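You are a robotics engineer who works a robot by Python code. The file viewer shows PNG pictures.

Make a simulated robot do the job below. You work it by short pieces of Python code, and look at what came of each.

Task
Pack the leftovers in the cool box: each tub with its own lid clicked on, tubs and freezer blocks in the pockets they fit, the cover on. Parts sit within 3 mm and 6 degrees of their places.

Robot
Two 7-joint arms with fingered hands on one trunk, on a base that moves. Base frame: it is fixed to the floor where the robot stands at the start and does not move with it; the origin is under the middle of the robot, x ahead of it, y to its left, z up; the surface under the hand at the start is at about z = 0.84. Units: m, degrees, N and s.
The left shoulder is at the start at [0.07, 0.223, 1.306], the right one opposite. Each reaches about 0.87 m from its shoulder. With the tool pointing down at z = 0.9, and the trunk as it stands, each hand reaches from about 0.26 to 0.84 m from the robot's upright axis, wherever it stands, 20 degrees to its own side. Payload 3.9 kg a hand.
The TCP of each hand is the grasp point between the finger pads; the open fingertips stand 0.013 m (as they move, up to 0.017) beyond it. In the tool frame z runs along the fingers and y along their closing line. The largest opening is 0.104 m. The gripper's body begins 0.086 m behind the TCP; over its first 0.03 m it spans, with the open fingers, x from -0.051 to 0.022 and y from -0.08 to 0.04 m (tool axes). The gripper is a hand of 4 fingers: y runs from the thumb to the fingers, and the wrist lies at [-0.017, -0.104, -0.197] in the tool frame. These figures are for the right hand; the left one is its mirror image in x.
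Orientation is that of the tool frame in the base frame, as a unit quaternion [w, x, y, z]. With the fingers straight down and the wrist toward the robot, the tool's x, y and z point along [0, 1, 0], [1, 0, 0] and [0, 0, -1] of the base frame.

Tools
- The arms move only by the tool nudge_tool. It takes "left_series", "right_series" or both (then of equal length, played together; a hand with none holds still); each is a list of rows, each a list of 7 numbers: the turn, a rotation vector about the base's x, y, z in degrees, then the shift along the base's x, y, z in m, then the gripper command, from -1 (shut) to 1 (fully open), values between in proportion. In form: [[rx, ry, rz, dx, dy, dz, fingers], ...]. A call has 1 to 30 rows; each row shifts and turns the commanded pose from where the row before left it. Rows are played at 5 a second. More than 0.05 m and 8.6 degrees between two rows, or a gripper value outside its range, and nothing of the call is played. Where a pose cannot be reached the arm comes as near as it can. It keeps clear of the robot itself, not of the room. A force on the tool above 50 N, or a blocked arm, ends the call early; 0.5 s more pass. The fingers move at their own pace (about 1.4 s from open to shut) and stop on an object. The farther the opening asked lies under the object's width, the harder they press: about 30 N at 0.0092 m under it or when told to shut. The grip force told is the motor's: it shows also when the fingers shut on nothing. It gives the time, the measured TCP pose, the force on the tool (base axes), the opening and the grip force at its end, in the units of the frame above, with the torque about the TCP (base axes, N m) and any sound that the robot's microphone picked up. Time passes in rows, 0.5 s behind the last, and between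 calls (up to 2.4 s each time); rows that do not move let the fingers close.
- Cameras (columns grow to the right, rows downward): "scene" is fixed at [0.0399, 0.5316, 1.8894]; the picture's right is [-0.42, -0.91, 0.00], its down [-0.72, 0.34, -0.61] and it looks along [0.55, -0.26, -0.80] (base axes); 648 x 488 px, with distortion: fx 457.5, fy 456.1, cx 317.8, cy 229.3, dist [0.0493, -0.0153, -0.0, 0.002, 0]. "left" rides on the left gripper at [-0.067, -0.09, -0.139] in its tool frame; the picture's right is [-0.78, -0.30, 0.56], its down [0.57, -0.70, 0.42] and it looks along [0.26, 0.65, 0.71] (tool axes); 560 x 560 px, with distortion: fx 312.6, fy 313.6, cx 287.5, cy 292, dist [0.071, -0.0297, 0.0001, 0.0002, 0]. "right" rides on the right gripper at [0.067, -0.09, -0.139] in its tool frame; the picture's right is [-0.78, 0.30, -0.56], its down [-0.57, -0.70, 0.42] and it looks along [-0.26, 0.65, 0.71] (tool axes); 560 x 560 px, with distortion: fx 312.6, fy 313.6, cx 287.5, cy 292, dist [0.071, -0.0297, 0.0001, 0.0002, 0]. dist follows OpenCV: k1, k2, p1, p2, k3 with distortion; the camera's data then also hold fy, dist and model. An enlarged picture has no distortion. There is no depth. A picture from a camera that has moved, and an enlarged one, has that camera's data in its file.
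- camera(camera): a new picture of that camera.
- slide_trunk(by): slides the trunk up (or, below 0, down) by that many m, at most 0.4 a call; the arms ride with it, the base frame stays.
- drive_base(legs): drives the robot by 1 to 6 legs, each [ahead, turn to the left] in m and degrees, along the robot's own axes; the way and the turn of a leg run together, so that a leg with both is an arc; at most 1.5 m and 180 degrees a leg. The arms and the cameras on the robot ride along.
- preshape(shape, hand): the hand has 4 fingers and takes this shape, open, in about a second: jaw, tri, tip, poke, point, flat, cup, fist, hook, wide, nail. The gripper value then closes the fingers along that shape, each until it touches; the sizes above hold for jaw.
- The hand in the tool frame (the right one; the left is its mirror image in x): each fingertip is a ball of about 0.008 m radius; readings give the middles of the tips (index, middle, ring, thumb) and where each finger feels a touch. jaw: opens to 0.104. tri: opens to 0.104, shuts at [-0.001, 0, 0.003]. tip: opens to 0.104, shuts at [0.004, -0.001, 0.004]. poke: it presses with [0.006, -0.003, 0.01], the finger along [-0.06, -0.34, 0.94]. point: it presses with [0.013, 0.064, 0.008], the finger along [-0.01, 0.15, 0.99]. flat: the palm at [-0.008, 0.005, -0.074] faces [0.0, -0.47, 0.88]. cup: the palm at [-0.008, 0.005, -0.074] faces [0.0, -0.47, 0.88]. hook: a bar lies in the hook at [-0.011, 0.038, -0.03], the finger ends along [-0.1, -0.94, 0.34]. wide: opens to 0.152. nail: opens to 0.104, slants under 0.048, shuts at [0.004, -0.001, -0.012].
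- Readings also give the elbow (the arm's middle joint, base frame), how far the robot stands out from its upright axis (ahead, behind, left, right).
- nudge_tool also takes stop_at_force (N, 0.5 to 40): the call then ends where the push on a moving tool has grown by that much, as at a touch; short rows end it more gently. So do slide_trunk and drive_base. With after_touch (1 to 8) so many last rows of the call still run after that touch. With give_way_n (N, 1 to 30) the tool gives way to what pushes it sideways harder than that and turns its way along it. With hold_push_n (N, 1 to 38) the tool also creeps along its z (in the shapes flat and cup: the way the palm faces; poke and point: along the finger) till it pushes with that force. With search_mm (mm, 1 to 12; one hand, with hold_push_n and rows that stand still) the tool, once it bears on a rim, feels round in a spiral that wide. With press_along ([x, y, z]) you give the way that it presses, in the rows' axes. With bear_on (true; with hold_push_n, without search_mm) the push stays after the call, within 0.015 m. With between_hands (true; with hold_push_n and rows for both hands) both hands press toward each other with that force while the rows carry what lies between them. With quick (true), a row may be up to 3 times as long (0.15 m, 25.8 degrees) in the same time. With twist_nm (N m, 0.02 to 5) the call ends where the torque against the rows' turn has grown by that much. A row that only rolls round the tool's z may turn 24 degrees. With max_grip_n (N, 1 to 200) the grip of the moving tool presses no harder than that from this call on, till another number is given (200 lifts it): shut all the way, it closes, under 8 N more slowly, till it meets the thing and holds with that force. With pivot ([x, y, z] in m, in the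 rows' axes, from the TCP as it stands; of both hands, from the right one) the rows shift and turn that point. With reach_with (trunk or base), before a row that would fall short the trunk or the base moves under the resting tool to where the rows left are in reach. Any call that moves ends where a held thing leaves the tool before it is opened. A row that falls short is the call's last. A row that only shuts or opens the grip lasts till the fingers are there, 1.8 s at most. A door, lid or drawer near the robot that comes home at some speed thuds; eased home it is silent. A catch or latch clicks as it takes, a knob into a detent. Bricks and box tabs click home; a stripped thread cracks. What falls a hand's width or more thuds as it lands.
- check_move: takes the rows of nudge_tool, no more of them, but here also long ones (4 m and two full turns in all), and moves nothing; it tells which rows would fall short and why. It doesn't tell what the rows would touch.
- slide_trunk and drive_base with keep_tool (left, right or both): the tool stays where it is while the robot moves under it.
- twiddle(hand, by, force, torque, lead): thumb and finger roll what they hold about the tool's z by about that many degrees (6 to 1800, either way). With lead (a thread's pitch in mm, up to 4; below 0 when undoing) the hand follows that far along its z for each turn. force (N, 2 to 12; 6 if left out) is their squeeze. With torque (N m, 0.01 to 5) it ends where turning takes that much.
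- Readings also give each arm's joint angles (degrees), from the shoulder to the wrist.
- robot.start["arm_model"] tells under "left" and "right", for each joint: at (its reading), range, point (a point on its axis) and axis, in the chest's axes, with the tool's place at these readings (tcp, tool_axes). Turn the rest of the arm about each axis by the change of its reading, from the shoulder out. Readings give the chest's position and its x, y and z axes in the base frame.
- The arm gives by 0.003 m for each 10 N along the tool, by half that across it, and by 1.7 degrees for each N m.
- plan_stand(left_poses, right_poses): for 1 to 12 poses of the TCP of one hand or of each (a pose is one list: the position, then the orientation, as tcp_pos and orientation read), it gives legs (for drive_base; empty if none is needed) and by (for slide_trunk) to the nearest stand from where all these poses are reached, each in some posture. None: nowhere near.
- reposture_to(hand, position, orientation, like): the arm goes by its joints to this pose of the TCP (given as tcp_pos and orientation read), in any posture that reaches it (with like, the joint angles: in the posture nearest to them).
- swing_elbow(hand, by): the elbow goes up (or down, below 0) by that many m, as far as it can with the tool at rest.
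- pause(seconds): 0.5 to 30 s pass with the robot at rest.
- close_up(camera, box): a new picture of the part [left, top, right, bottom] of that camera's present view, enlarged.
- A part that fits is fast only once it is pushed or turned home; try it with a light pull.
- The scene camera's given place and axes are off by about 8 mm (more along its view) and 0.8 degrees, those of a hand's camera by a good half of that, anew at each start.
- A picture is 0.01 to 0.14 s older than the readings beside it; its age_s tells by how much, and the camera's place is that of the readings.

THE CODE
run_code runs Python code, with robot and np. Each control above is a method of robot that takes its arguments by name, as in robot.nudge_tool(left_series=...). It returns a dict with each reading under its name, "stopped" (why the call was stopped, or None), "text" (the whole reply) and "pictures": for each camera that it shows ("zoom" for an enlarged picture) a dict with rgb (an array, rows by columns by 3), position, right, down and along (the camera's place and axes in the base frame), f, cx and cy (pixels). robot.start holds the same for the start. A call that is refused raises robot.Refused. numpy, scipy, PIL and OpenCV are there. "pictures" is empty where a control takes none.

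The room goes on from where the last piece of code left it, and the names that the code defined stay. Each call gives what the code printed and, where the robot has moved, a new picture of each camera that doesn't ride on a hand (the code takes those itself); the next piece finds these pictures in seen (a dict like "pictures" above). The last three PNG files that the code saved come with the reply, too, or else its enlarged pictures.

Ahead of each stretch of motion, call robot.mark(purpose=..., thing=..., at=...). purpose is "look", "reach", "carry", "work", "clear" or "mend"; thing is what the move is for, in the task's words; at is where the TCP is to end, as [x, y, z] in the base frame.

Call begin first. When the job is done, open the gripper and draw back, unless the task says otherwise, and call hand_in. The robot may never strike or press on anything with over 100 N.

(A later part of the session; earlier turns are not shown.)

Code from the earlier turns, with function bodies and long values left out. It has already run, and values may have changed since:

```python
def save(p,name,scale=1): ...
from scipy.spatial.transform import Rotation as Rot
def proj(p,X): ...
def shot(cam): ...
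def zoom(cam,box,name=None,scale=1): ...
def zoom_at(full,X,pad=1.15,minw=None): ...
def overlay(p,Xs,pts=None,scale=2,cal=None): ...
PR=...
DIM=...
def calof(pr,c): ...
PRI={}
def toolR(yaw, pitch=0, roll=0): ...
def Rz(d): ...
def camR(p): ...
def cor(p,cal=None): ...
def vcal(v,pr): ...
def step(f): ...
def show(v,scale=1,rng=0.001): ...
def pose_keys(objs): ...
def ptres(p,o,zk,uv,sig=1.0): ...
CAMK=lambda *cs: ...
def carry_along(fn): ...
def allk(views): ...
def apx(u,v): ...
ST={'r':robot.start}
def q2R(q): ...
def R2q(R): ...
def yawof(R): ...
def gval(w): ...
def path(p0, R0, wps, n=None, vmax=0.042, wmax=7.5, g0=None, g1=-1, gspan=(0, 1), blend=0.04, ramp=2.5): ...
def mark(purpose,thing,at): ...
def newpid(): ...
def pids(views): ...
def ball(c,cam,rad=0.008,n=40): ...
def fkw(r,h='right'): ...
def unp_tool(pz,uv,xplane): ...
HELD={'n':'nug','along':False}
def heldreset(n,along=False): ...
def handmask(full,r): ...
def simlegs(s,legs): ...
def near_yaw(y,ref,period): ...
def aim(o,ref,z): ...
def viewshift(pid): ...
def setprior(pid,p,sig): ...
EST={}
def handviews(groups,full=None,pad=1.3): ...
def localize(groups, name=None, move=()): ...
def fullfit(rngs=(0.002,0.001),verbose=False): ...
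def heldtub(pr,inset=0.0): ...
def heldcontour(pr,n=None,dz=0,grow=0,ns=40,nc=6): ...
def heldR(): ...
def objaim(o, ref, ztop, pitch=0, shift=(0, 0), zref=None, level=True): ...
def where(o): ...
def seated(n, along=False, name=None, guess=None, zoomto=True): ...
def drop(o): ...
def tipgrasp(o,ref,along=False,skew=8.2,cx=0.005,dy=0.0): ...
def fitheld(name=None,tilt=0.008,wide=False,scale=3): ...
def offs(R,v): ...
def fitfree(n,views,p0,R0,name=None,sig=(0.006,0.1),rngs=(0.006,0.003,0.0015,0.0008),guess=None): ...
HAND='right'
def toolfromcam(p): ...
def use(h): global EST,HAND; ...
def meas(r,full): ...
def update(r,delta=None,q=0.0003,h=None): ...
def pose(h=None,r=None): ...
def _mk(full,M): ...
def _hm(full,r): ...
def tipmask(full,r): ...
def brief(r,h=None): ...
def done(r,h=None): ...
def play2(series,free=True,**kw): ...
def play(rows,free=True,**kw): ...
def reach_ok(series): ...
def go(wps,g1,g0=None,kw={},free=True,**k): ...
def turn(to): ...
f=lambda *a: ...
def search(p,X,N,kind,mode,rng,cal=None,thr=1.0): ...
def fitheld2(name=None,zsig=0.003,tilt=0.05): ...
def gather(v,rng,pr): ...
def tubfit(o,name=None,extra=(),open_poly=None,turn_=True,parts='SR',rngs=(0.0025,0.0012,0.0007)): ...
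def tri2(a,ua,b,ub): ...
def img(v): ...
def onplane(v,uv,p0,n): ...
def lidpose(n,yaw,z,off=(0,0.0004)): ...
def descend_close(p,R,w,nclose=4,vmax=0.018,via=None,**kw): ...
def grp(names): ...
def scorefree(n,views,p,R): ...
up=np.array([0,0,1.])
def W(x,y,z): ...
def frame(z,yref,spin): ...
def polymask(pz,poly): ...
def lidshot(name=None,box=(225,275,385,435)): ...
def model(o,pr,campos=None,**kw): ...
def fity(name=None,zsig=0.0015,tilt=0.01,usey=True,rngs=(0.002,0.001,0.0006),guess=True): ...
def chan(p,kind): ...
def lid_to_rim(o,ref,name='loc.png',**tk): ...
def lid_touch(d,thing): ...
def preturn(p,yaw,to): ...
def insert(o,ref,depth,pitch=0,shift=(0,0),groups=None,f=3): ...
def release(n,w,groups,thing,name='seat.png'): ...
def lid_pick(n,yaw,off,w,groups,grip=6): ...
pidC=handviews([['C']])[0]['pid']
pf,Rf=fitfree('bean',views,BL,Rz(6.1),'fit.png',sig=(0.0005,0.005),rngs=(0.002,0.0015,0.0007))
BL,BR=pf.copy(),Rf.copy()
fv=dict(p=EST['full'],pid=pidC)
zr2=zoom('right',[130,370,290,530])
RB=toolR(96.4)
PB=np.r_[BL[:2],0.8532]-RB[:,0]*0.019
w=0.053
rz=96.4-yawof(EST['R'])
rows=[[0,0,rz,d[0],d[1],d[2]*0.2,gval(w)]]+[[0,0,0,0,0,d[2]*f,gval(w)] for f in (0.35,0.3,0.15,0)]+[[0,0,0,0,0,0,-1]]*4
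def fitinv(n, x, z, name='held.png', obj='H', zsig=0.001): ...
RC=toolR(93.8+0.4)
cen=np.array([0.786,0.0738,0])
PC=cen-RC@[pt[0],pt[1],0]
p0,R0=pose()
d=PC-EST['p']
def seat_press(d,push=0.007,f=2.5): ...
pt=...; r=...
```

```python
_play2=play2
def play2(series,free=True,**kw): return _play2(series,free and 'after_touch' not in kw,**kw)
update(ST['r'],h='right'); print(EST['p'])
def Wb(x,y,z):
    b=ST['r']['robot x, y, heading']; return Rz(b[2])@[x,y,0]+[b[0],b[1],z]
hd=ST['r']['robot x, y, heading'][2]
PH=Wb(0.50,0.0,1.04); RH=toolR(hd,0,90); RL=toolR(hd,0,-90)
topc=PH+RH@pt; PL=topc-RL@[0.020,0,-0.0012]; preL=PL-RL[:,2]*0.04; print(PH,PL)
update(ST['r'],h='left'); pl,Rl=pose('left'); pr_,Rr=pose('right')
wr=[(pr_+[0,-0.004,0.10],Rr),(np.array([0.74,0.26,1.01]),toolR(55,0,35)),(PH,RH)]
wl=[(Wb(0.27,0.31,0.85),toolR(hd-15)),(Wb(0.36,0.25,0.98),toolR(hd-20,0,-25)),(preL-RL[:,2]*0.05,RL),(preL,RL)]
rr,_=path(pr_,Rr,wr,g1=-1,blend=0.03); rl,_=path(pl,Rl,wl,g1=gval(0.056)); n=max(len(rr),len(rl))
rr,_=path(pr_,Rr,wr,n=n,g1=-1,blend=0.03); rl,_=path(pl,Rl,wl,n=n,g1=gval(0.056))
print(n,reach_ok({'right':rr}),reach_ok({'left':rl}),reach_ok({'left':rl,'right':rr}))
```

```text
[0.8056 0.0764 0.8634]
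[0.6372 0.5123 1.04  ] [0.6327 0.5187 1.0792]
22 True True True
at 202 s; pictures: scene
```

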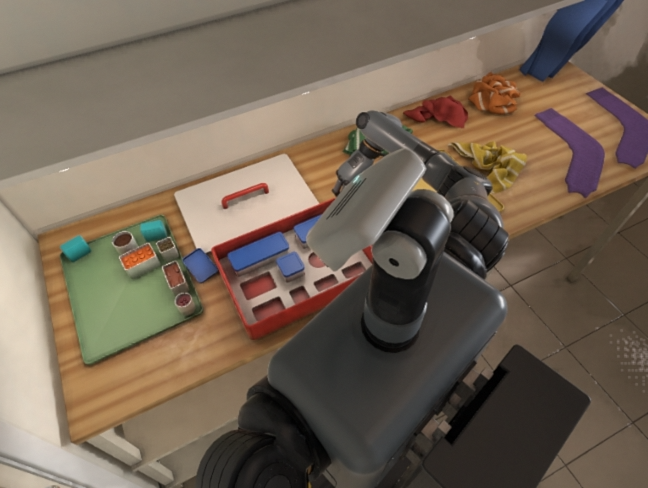

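```python
mark('mend','lid of the bean tub',PH)
r=go(wr,-1,blend=0.03,free=False,kw=dict(max_grip_n=10))
pt,Rt=fitinv('bean',0.019,-0.001,zsig=0.003)
if not r['stopped']:
    r=done(robot.reposture_to(hand='left',position=r['left_tcp_pos'],orientation=r['left_orientation'],like=[-56.1,11.7,-3.9,110.6,30.4,-20.3,-24.1]),'left'); print(r['stands out'])
    update(r,h='left')
```

```text
t 206.3 stop=None right [0.6377 0.5107 1.0342] F [0.0, 1.0, -0.5] T [0.01, 0.0, -0.01] open 0.0401 grip 10.5 
  q [-4.8, 27.5, -23.0, 116.7, 91.3, -24.3, 24.6] elbow [0.3489, 0.0477, 1.0393] base [0.1648, 0.3487, 19.1] chest z 1.3037
   right_touch : [[0.0091, 0.0226, 0.0045], [-0.0105, 0.0206, 0.004], None, [0.0001, -0.0258, 0.0032]]
   est [0.6376 0.5109 1.0349] yaw 18.68 [-0.3241  0.946   0.0086] tips [[0.0088, 0.0265, 0.0035], [-0.0114, 0.0271, 0.004], [-0.0304, -0.0038, -0.0645], [-0.0005, -0.0315, 0.0031]]
right H:73/0.02
sd [np.float64(0.24), np.float64(0.4), np.float64(0.62), np.float64(0.48), np.float64(0.79), np.float64(0.53)]
skirt edge centre in tool mm [18.57 -1.86 -0.65] turn/tilt deg [1.1 2.7 0.3]
t 209.8 stop=None left [0.217  0.7253 0.6998] F [0.3, 0.0, 0.4] T [-0.01, 0.01, 0.01] open 0.0567 grip 0.1 
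  q [-56.5, 13.2, -5.2, 109.9, 28.6, -18.3, -21.1] elbow [-0.079, 0.531, 1.1325] base [0.1648, 0.3487, 19.1] chest z 1.3041
[0.561, 0.238, 0.397, 0.42]
at 210 s; pictures: scene, held.png
```

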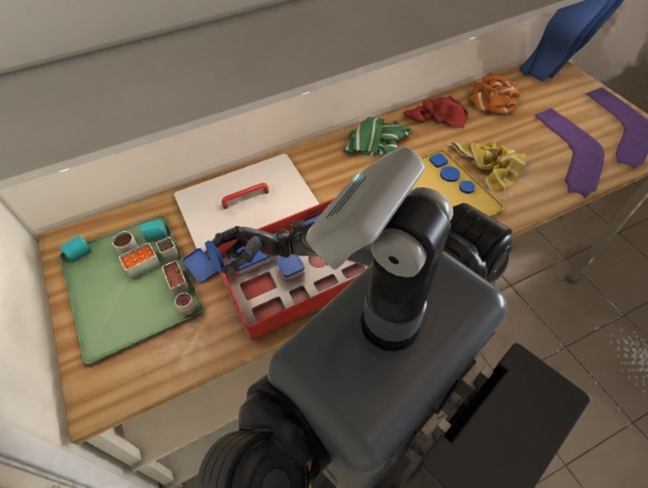

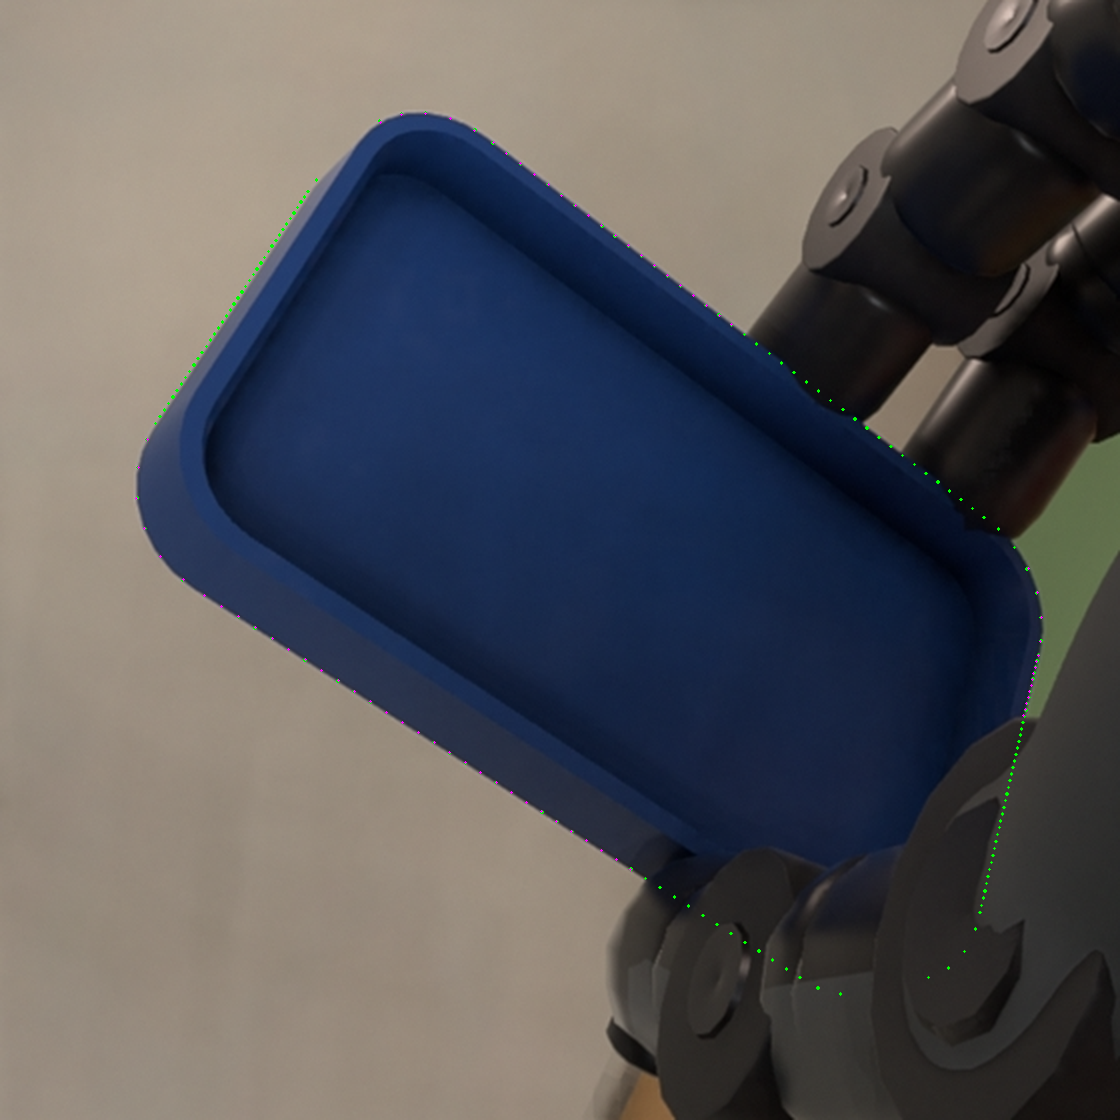

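```python
update(ST['r'],h='right'); pt,Rt=fitinv('bean',0.019,-0.001,name=None,zsig=0.003)
pr_,Rr=pose('right'); topc=pr_+Rr@pt; RL=Rr@Rt@Rz(180)
PL=topc-RL@[0.020,0,-0.0012]; preL=PL-RL[:,2]*0.035
use('left'); HELD['n']=None
mark('mend','lid of the bean tub',PL)
wl=[(Wb(0.27,0.31,0.85),toolR(hd-15)),(Wb(0.36,0.25,0.98),toolR(hd-20,0,-25)),(preL-RL[:,2]*0.05,RL),(preL,RL)]
r=go(wl,gval(0.056),kw=dict()); print(r['stands out'])
save(EST['full'],'f.png',2)
def fitother(n,top,Rl,name='fit.png',w=None):
    # the lid that the other hand holds, seen from this hand's camera; returns its frame in this tool
    full=EST['full']; pc,Rc=toolfromcam(full); Ln,Wn=DIM[n]
    X=np.array([top+Rl@[sx*(PR[Ln]/2+0.006),sy*(PR[Wn]/2+0.006),0.005] for sx in(1,-1) for sy in(1,-1)])
    v=dict(p=zoom_at(full,X,1.15),objs=['H'],w=2,mask=_hm(full,ST['r']))
    p,R=fitfree(n,[v],top,Rl,name,sig=(0.0015,0.015),rngs=(0.004,0.002,0.001,0.0007))
    print('off the expected mm',(Rc.T@(p-top)*1000).round(1),'deg',np.degrees(Rot.from_matrix(Rl.T@R).as_rotvec()).round(1)); return Rc.T@(p-pc),Rc.T@R
ptl,Rtl=fitother('bean',topc,RL); print(ptl*1000,np.degrees(Rot.from_matrix(Rtl).as_rotvec()))
```

```text
right H:71/0.02
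sd [np.float64(0.23), np.float64(0.4), np.float64(0.63), np.float64(0.48), np.float64(0.82), np.float64(0.54)]
skirt edge centre in tool mm [18.63 -2.28 -0.4 ] turn/tilt deg [0.4 2.6 0.5]
t 214.4 stop=None left [0.6219 0.5498 1.0761] F [0.5, -0.1, 0.7] T [-0.01, -0.02, -0.02] open 0.0568 grip 0.1 
  q [-9.9, 13.5, -10.1, 124.3, 74.5, -45.1, 33.4] elbow [0.1144, 0.6378, 1.0206] base [0.1648, 0.3487, 19.1] chest z 1.3033
   reading minus reckoning mm [-0.2  1.3 -0. ]
   est [0.622  0.5504 1.0756] yaw 19.84 [ 0.33   -0.9423 -0.0563] tips [[-0.0095, 0.0361, 0.0041], [0.011, 0.036, 0.0037], [0.0305, -0.0064, -0.0537], [-0.0005, -0.0369, 0.0027]]
[0.565, 0.235, 0.345, 0.42]
left H:58/0.06
sd [np.float64(0.28), np.float64(0.56), np.float64(0.94), np.float64(0.67), np.float64(0.78), np.float64(0.8)]
off the expected mm [ 6.3  1.4 -2.5] deg [-0.6 -0.5  0.2]
[25.5733  0.7046 33.2886] [-0.6459 -0.7096  0.0401]
at 214 s; pictures: scene, f.png, fit.png
```

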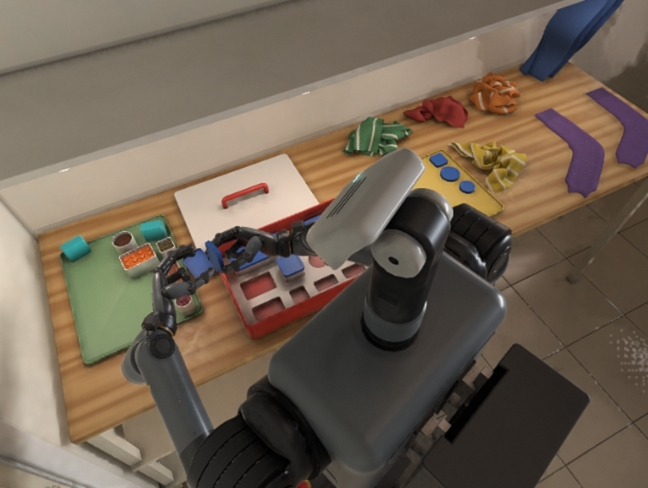

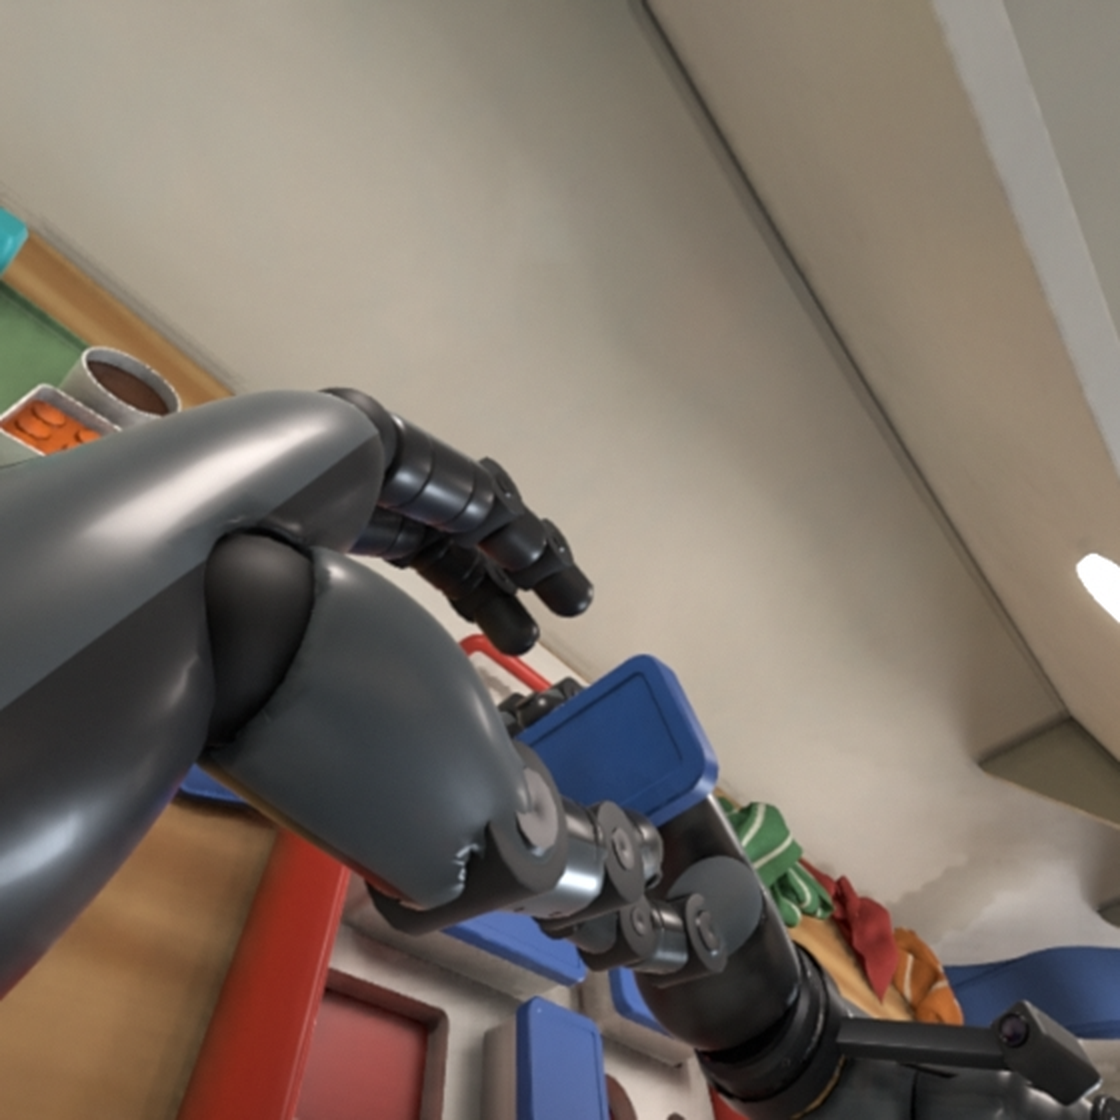

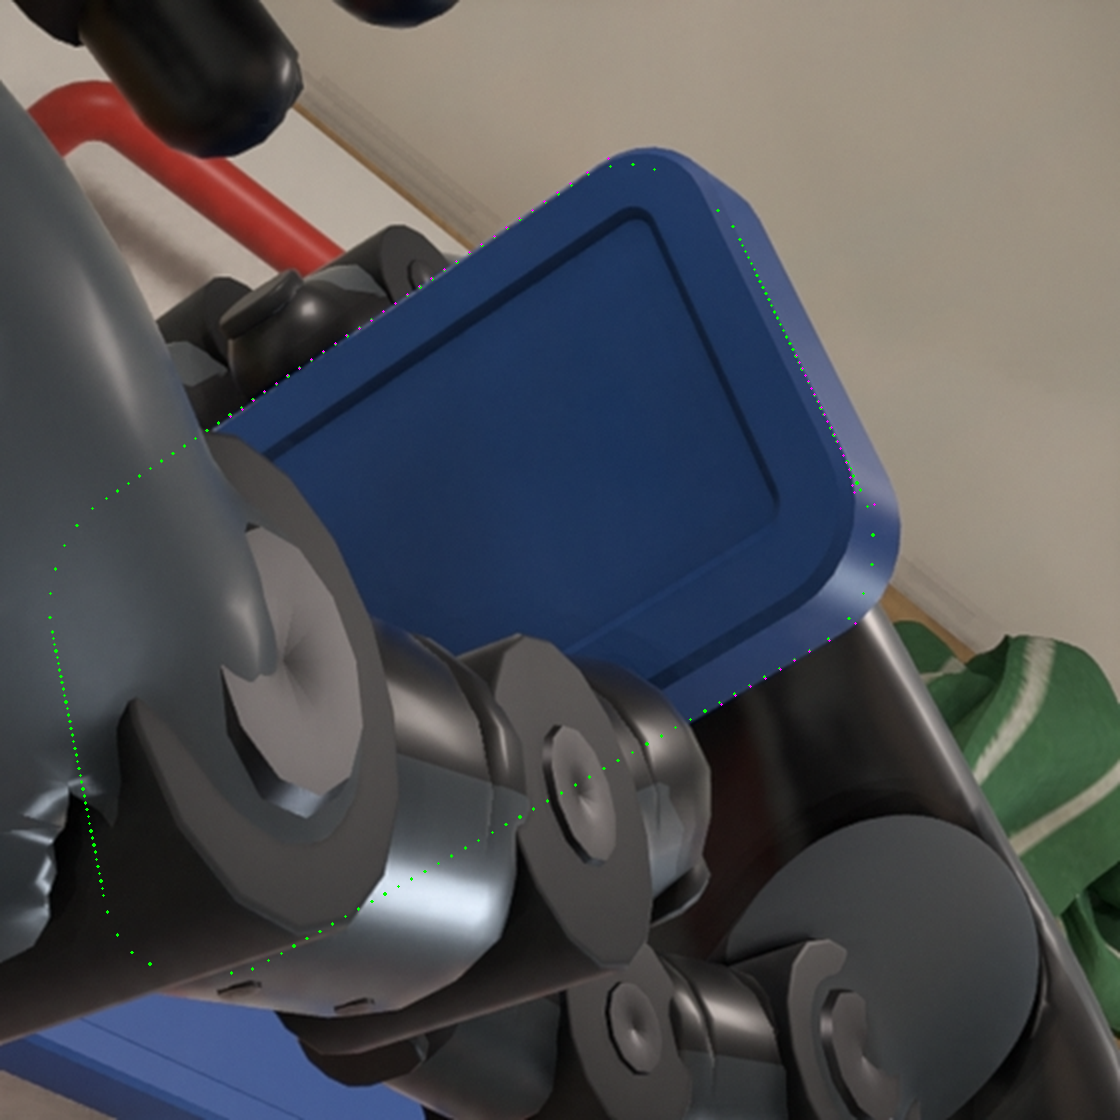

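```python
def fitother(n,top,Rl,name='fit.png',objs=('Y',),rngs=(0.0025,0.0015,0.0007)):
    full=EST['full']; pc,Rc=toolfromcam(full); Ln,Wn=DIM[n]
    X=np.array([top+Rl@[sx*(PR[Ln]/2+0.006),sy*(PR[Wn]/2+0.006),0.005] for sx in(1,-1) for sy in(1,-1)])
    v=dict(p=zoom_at(full,X,1.15),objs=list(objs),w=2,mask=_hm(full,ST['r']))
    p,R=fitfree(n,[v],top,Rl,name,sig=(0.0015,0.015),rngs=rngs)
    print('off the expected mm',(Rc.T@(p-top)*1000).round(1),'deg',np.degrees(Rot.from_matrix(Rl.T@R).as_rotvec()).round(1)); return Rc.T@(p-pc),Rc.T@R
pc,Rc=toolfromcam(EST['full'])
ptl,Rtl=fitother('bean',pc+Rc@[0.0212,0.001,0.034],RL,objs=('Y','H'),rngs=(0.001,0.0007)); print(ptl*1000,np.degrees(Rot.from_matrix(Rtl).as_rotvec()))
print('by readings',(EST['R'].T@(topc-EST['p'])*1000).round(1))
```

```text
left Y:81/0.03 H:91/0.02
sd [np.float64(0.22), np.float64(0.42), np.float64(0.83), np.float64(0.35), np.float64(0.71), np.float64(0.58)]
off the expected mm [ 1.6 -0.8 -1.5] deg [-0.3 -0.2 -0.2]
[22.7539  0.246  32.5202] [-0.3176 -0.4479 -0.3815]
by readings [19.8 -0.3 35.1]
at 214 s; pictures: fit.png
```

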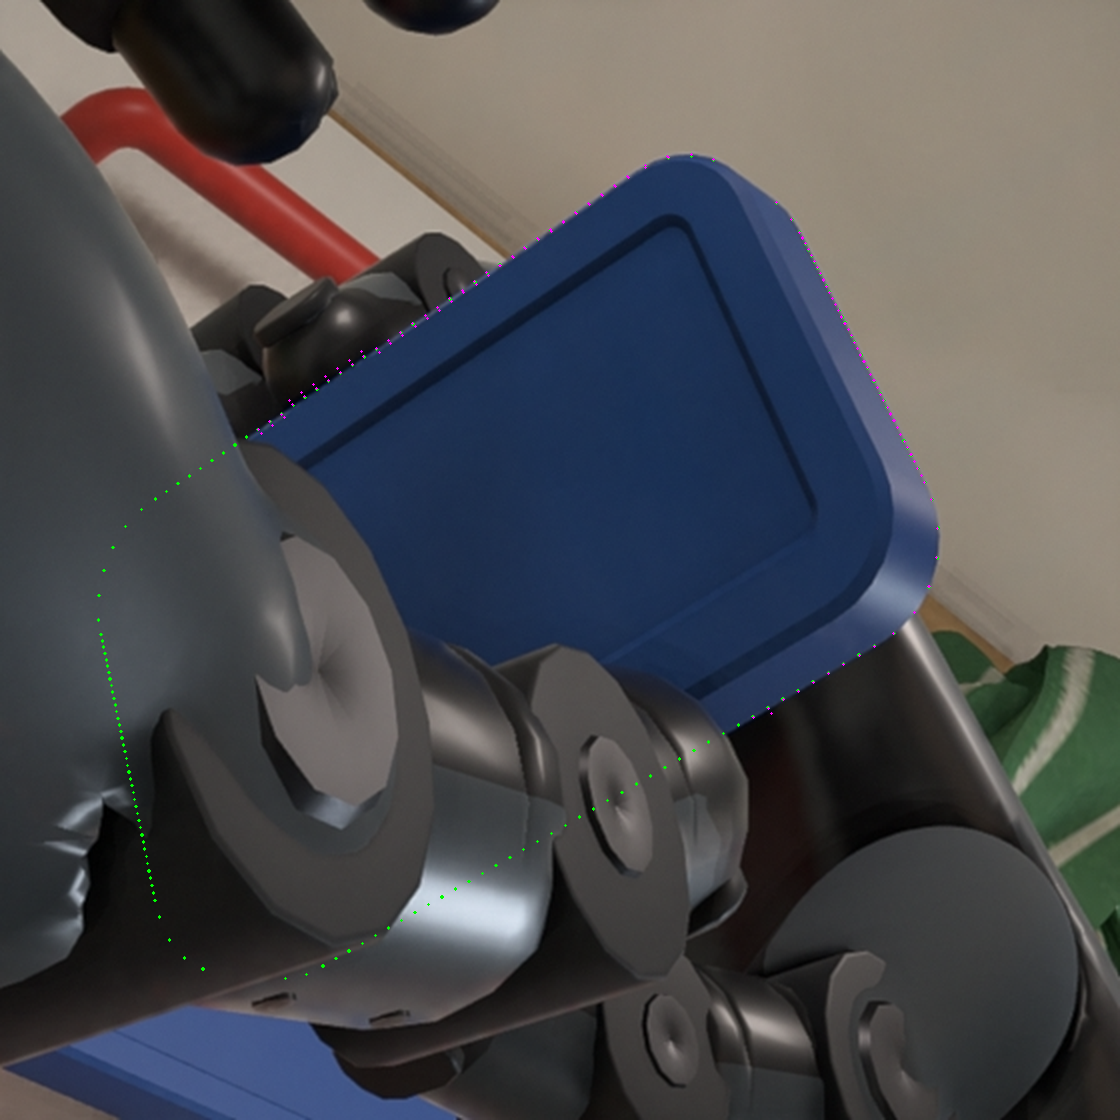

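```python
def crosscheck(ptl,Rtl,pt,Rt,giver,name='x.png'):
    # draw the taker's fingertips in the giver's camera, from the lid's pose in both hands
    taker='left' if giver=='right' else 'right'; fg=shot(giver); pc,Rc=toolfromcam(fg)
    Rlid=Rc@Rt@Rz(180); Rk=Rlid@Rtl.T; pk=pc+Rc@pt-Rk@ptl
    T=[pk+Rk@np.array(ST['r'][taker+'_fingertips'][i]) for i in (0,1,3)]
    z=zoom_at(fg,np.array([t+d for t in T for d in 0.02*np.r_[np.eye(3),-np.eye(3)]]),1.1); q=cor(z); circ=[]
    for t in T:
        a=np.linspace(0,2*np.pi,24); circ.append(t+0.0075*(np.outer(np.cos(a),q['right'])+np.outer(np.sin(a),q['down'])))
    save(overlay(z,circ,proj(q,np.array(T)),2,calof(PR,giver)),name); return z
zx=crosscheck(ptl,Rtl,pt,Rt,'right')
```

```text
at 214 s; pictures: x.png
```

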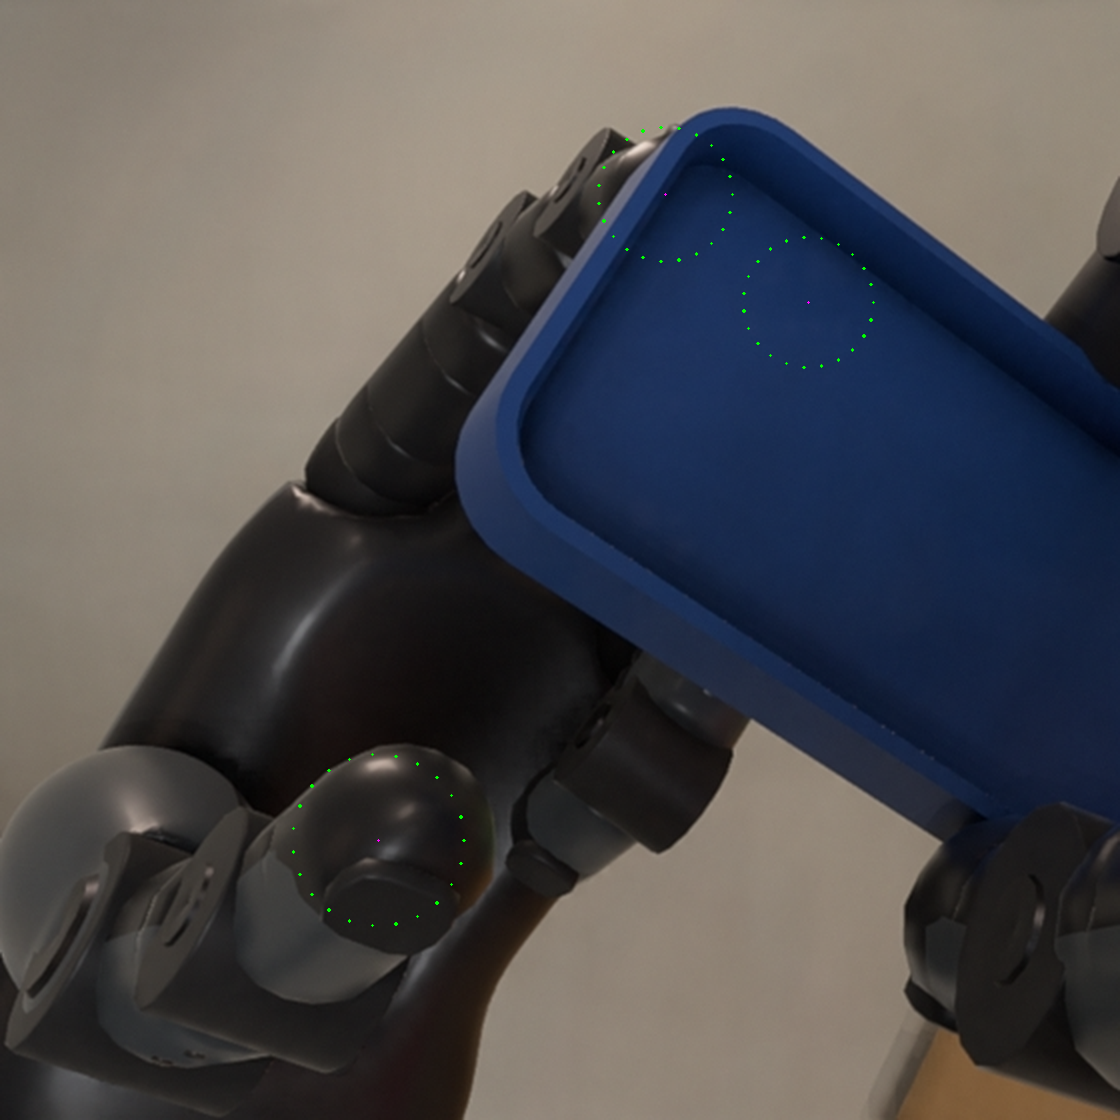

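```python
p0,R0=pose(); tgt=p0+R0@(np.array([0.0217,0.0003,0.033])-[0.020,-0.0002,-0.001])
r=go([(tgt,R0)],gval(0.056),vmax=0.012,kw=dict(stop_at_force=3))
pc,Rc=toolfromcam(EST['full'])
ptl,Rtl=fitother('bean',pc+Rc@[0.0205,0,-0.001],RL,objs=('Y','H'),rngs=(0.002,0.001,0.0007)); print(ptl*1000,np.degrees(Rot.from_matrix(Rtl).as_rotvec()))
zx=crosscheck(ptl,Rtl,pt,Rt,'right')
```

```text
t 216.4 stop=None left [0.6329 0.518  1.071 ] F [0.0, -0.1, 1.0] T [0.03, 0.01, 0.0] open 0.0568 grip 0.1 
  q [-8.9, 12.9, -16.0, 123.2, 69.3, -40.5, 36.1] elbow [0.122, 0.6315, 1.0203] base [0.1648, 0.3487, 19.1] chest z 1.3041
   reading minus reckoning mm [-0.4 -0.2 -1.2]
   est [0.6334 0.5185 1.0713] yaw 20.12 [ 0.3309 -0.9423 -0.0505] tips [[-0.0095, 0.0361, 0.0041], [0.011, 0.036, 0.0037], [0.0305, -0.0064, -0.0537], [-0.0005, -0.0369, 0.0027]]
left Y:54/0.01 H:67/0.01
sd [np.float64(0.28), np.float64(0.58), np.float64(0.9), np.float64(0.4), np.float64(0.7), np.float64(0.67)]
off the expected mm [ 0.2  0.  -0.6] deg [-0.1 -0.2 -0.1]
[20.6774  0.0373 -1.5529] [-0.0295 -0.1307 -0.1057]
at 216 s; pictures: scene, fit.png, x.png
```

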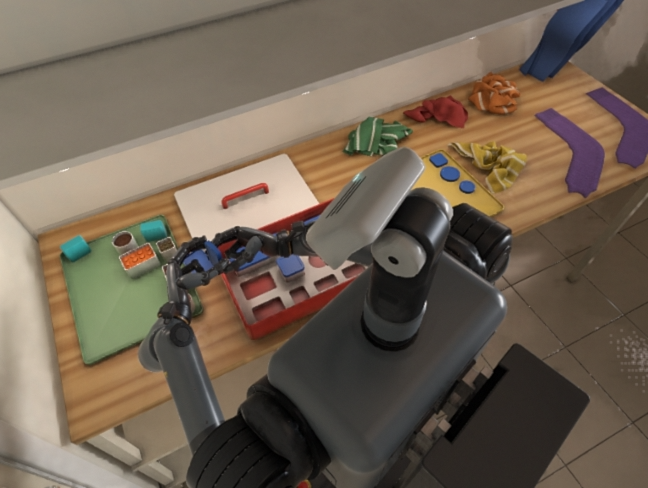

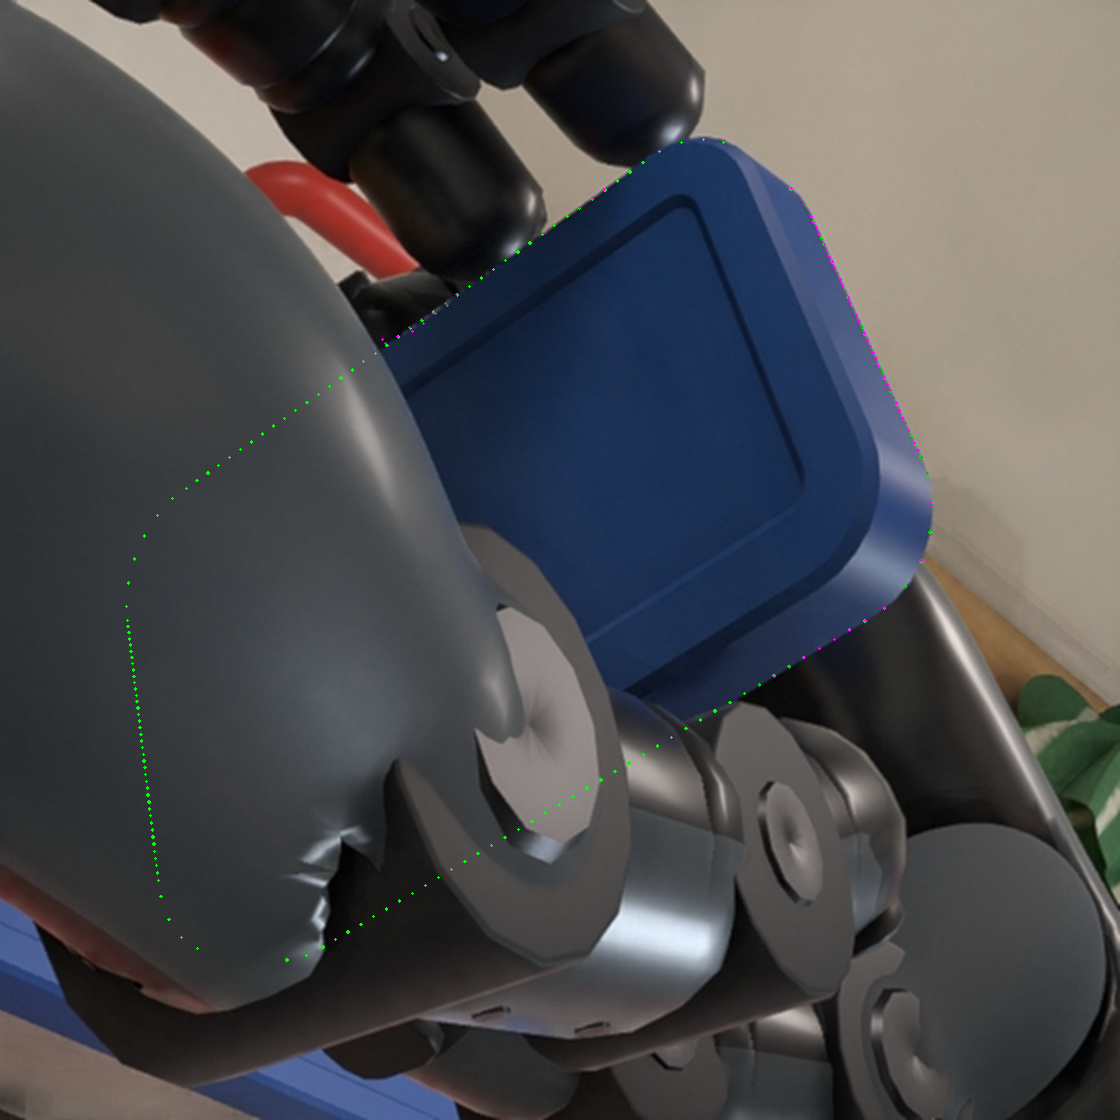

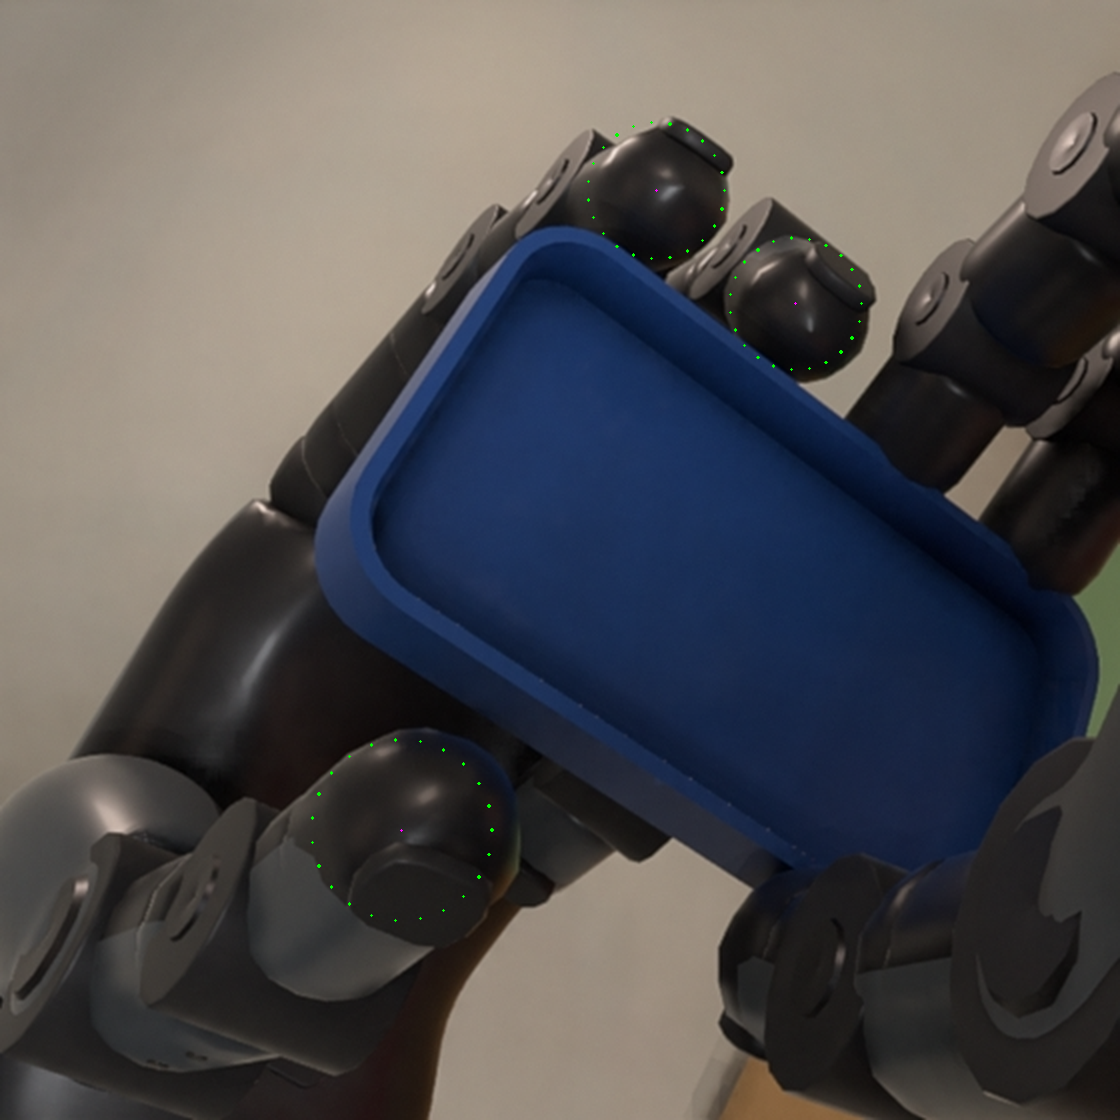

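```python
d=EST['R']@[0.0007,0,-0.0009]
r=play([list(np.r_[0,0,0,d,-1])]+[[0,0,0,0,0,0,-1]]*3,max_grip_n=12)
heldreset('bean'); HELD.update(tub=False,z=-0.0007); PR.update({'H.z':-0.0007,'H.x':0.020})
fity('held.png',tilt=0.02)
p,R=objaim('Tbean',-88,0.938,zref=PR['zt'],level=False); hov=p+R@[0.004,0.003,0]; p0,R0=pose()
wl=[(p0-R0[:,2]*0.04,R0),(np.array([0.67,0.62,1.02]),toolR(-30,0,-40)),(hov+[0,0,0.02],R),(hov,R)]
rl,_=path(p0,R0,wl+[(p-[0,0,0.04],R)],g1=-1,wmax=8.2); print(len(rl),reach_ok({'left':rl}))
```

```text
t 217.6 stop=None left [0.6328 0.5196 1.0718] F [0.3, -0.8, 0.0] T [-0.01, -0.03, 0.0] open 0.0425 grip 12.3 
  q [-8.9, 13.0, -15.8, 123.1, 69.6, -40.6, 36.0] elbow [0.1209, 0.6291, 1.0202] base [0.1648, 0.3487, 19.1] chest z 1.3041
   left_mean force : [0.42, 0.07, -0.02]
   left_touch : [[-0.0091, 0.0226, 0.0042], [0.0113, 0.023, 0.0029], None, [0.0006, -0.0237, 0.0035]]
   reading minus reckoning mm [0.4 0.9 1.1]
   est [0.6332 0.5199 1.0712] yaw 19.95 [ 0.3294 -0.9429 -0.0501] tips [[-0.0088, 0.0276, 0.0039], [0.0116, 0.0282, 0.0041], [0.0295, -0.0064, -0.0569], [0.0003, -0.0297, 0.0027]]
left Y:46/0.01
tips middle y -0.90  H.x=20.78(0.30) H.y=-0.81(0.45) H.z=-0.92(0.94) H.a=0.34(0.62) H.rx=0.29(0.99) H.ry=-0.36(1.02)
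22 True
at 218 s; pictures: scene, held.png
```

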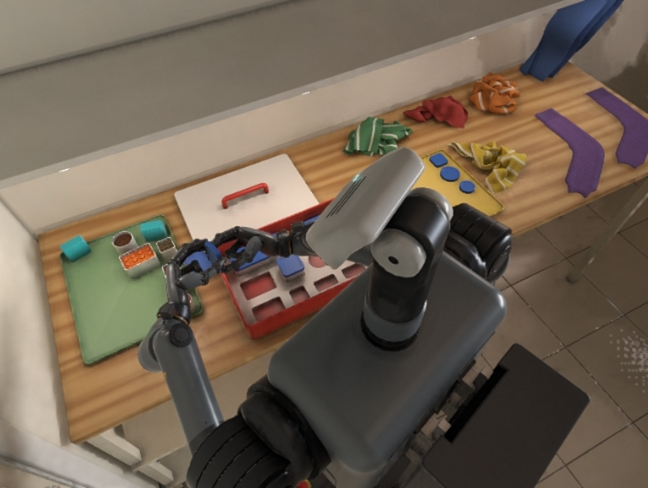

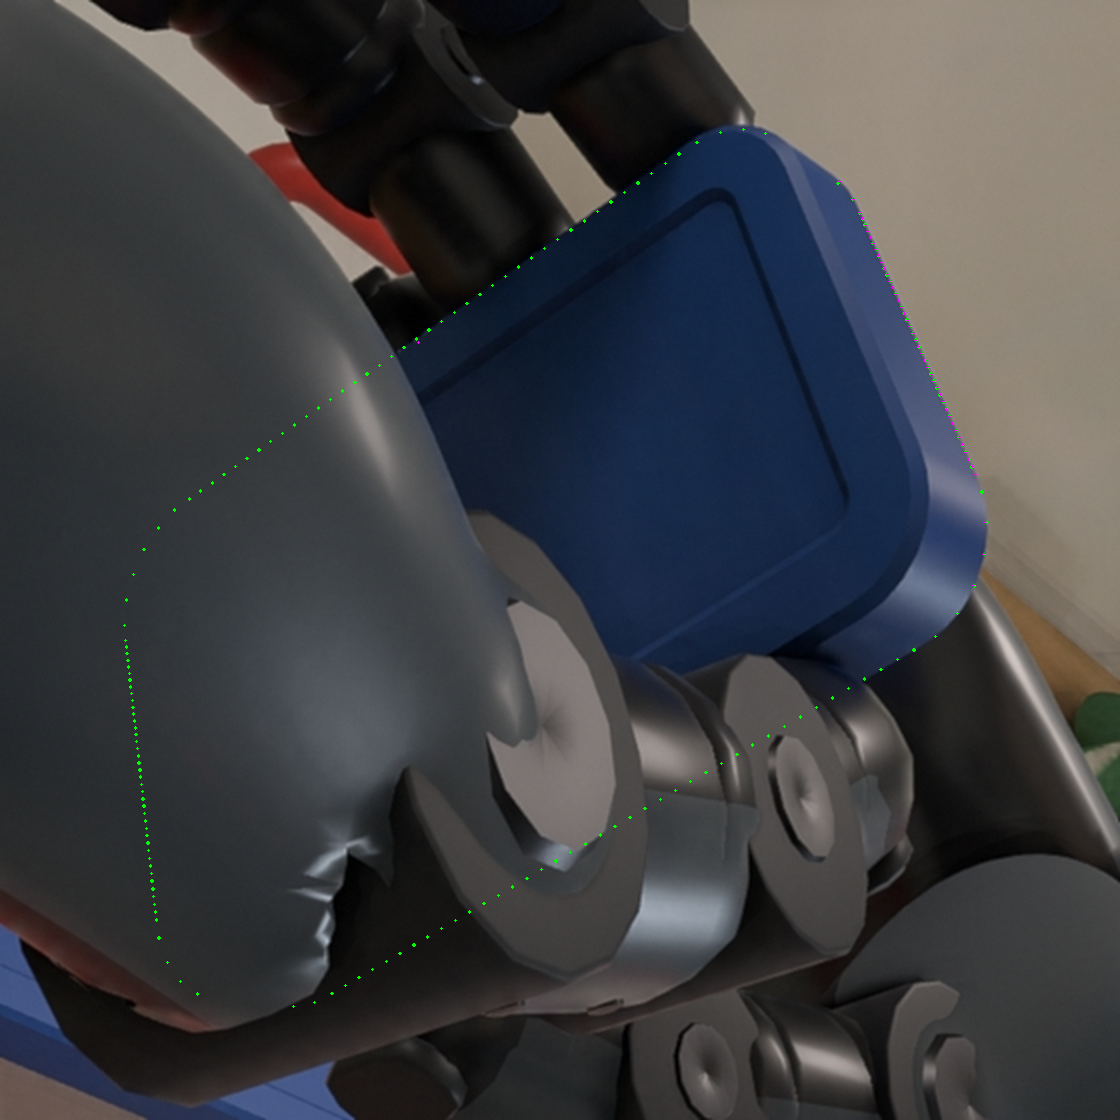

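```python
mark('carry','lid of the bean tub',[p[0],p[1],0.897])
pr_,Rr=pose('right')
rl,_=path(p0,R0,wl,g1=-1,blend=0.03); rl=[[0,0,0,0,0,0,-1]]*4+rl
rr,_=path(pr_,Rr,[(pr_-Rr[:,2]*0.22,Rr)],n=10,g0=gval(0.058),g1=gval(0.070)); rr=[[0,0,0,0,0,0,gval(0.058)]]*2+rr; rr+=[[0,0,0,0,0,0,gval(0.070)]]*(len(rl)-len(rr))
if reach_ok({'left':rl,'right':rr}): r=play2({'left':rl,'right':rr})
print(r['stands out'],r.get('left_touch'))
save(EST['full'],'f.png',2)
```

```text
t 224.4 stop=None left [0.7317 0.6146 0.9372] F [0.1, -1.5, 0.9] T [0.02, -0.01, 0.03] open 0.0407 grip 11.9 
  q [52.8, 20.8, -34.6, 57.9, 81.2, -85.7, -77.0] elbow [0.3911, 0.7124, 1.1652] base [0.1648, 0.3487, 19.1] chest z 1.304
   left_touch : [[-0.009, 0.023, 0.0044], [0.0107, 0.0229, 0.0023], None, [0.0003, -0.024, 0.0034]]
   reading minus reckoning mm [ 2.3 -3.2 -0. ]
   est [0.7314 0.6165 0.9371] yaw -87.29 [ 0.0016 -0.0021 -1.    ] tips [[-0.0088, 0.0276, 0.0039], [0.0115, 0.0284, 0.0031], [0.0305, -0.0042, -0.0641], [0.0003, -0.0297, 0.0027]]
t 224.4 stop=None right [0.7082 0.3016 1.0317] F [0.3, 0.1, -0.6] T [0.0, 0.01, 0.0] open 0.0689 grip 0.1 
  q [-10.8, 33.6, 8.2, 103.9, 120.9, -55.0, 7.4] elbow [0.3346, -0.0, 1.0676] base [0.1648, 0.3487, 19.1] chest z 1.304
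   reading minus reckoning mm [-0.2  0.6 -0.7]
   est [0.7091 0.3028 1.0326] yaw 18.87 [-0.3263  0.9452  0.0059] tips [[0.0112, 0.0422, 0.0045], [-0.0104, 0.0421, 0.0044], [-0.0299, -0.0073, -0.0537], [0.0002, -0.0429, 0.0028]]
[0.717, 0.235, 0.348, 0.473] [[-0.009, 0.023, 0.0044], [0.0107, 0.0229, 0.0023], None, [0.0003, -0.024, 0.0034]]
at 224 s; pictures: scene, f.png
```

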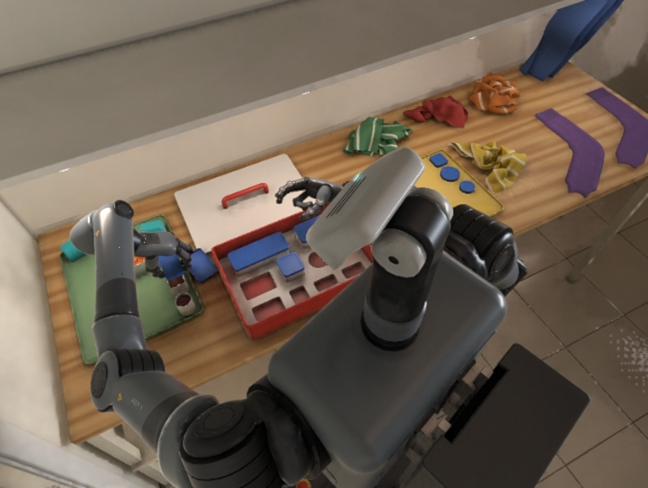

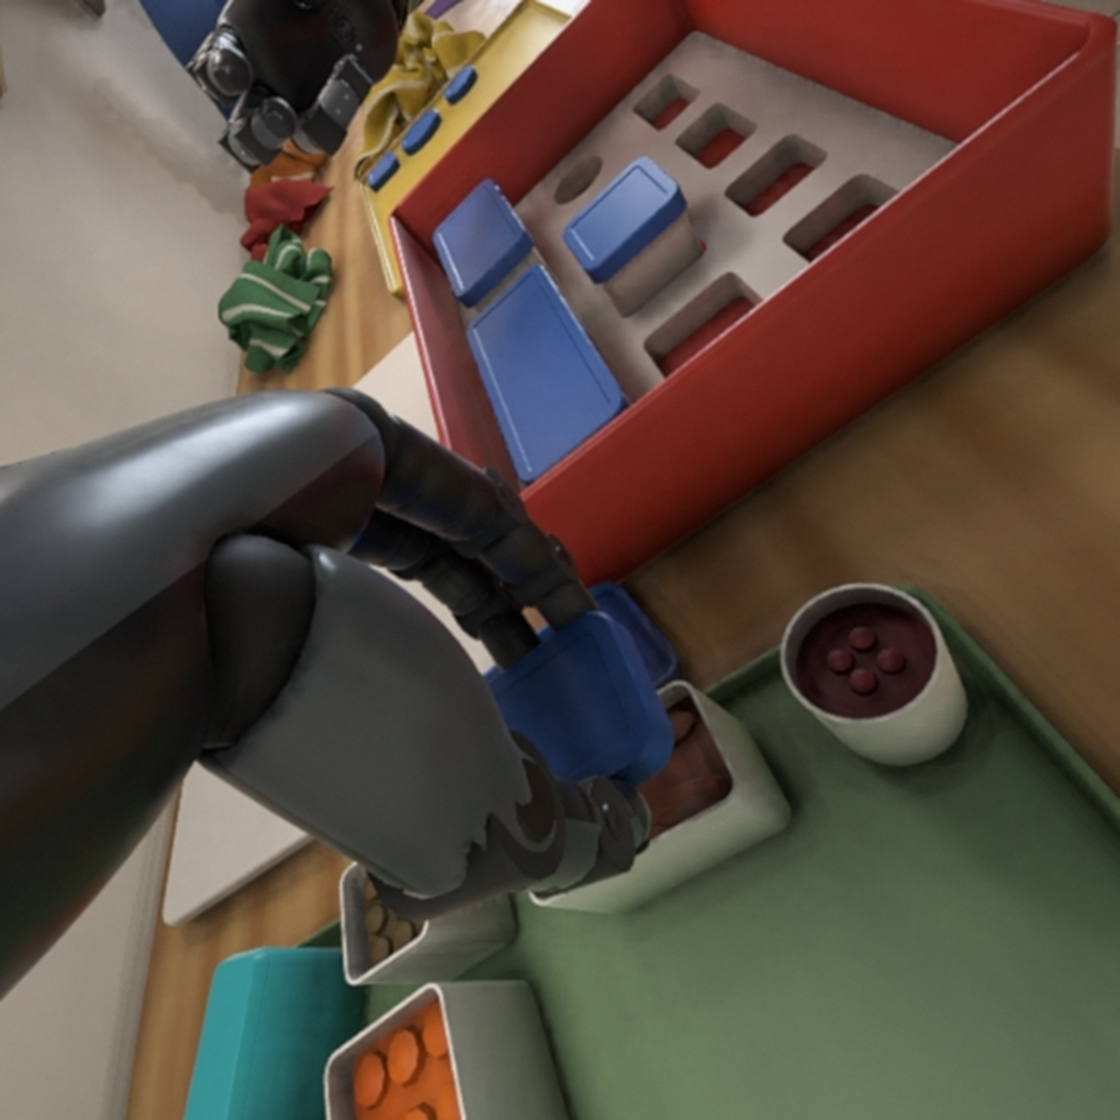

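```python
print(HAND, EST['p'], HELD, {k:round(PR[k],4) for k in PR if k.startswith('H.')})
EST['full']=shot('left')
save(EST['full'],'l.png',2)
save(shot('scene'),'s.png',2)
```

```text
left [0.7314 0.6165 0.9371] {'n': 'bean', 'along': False, 'tub': False, 'z': -0.0007, 'pose': (array([0.6341, 0.5211, 1.0717]), array([[-0.0279,  0.9438,  0.3294],
       [ 0.0433,  0.3304, -0.9429],
       [-0.9987, -0.0121, -0.0501]]))} {'H.x': 0.0208, 'H.y': -0.0008, 'H.z': -0.0009, 'H.a': 0.3393, 'H.rx': 0.005, 'H.ry': -0.0063}
at 224 s; pictures: l.png, s.png
```

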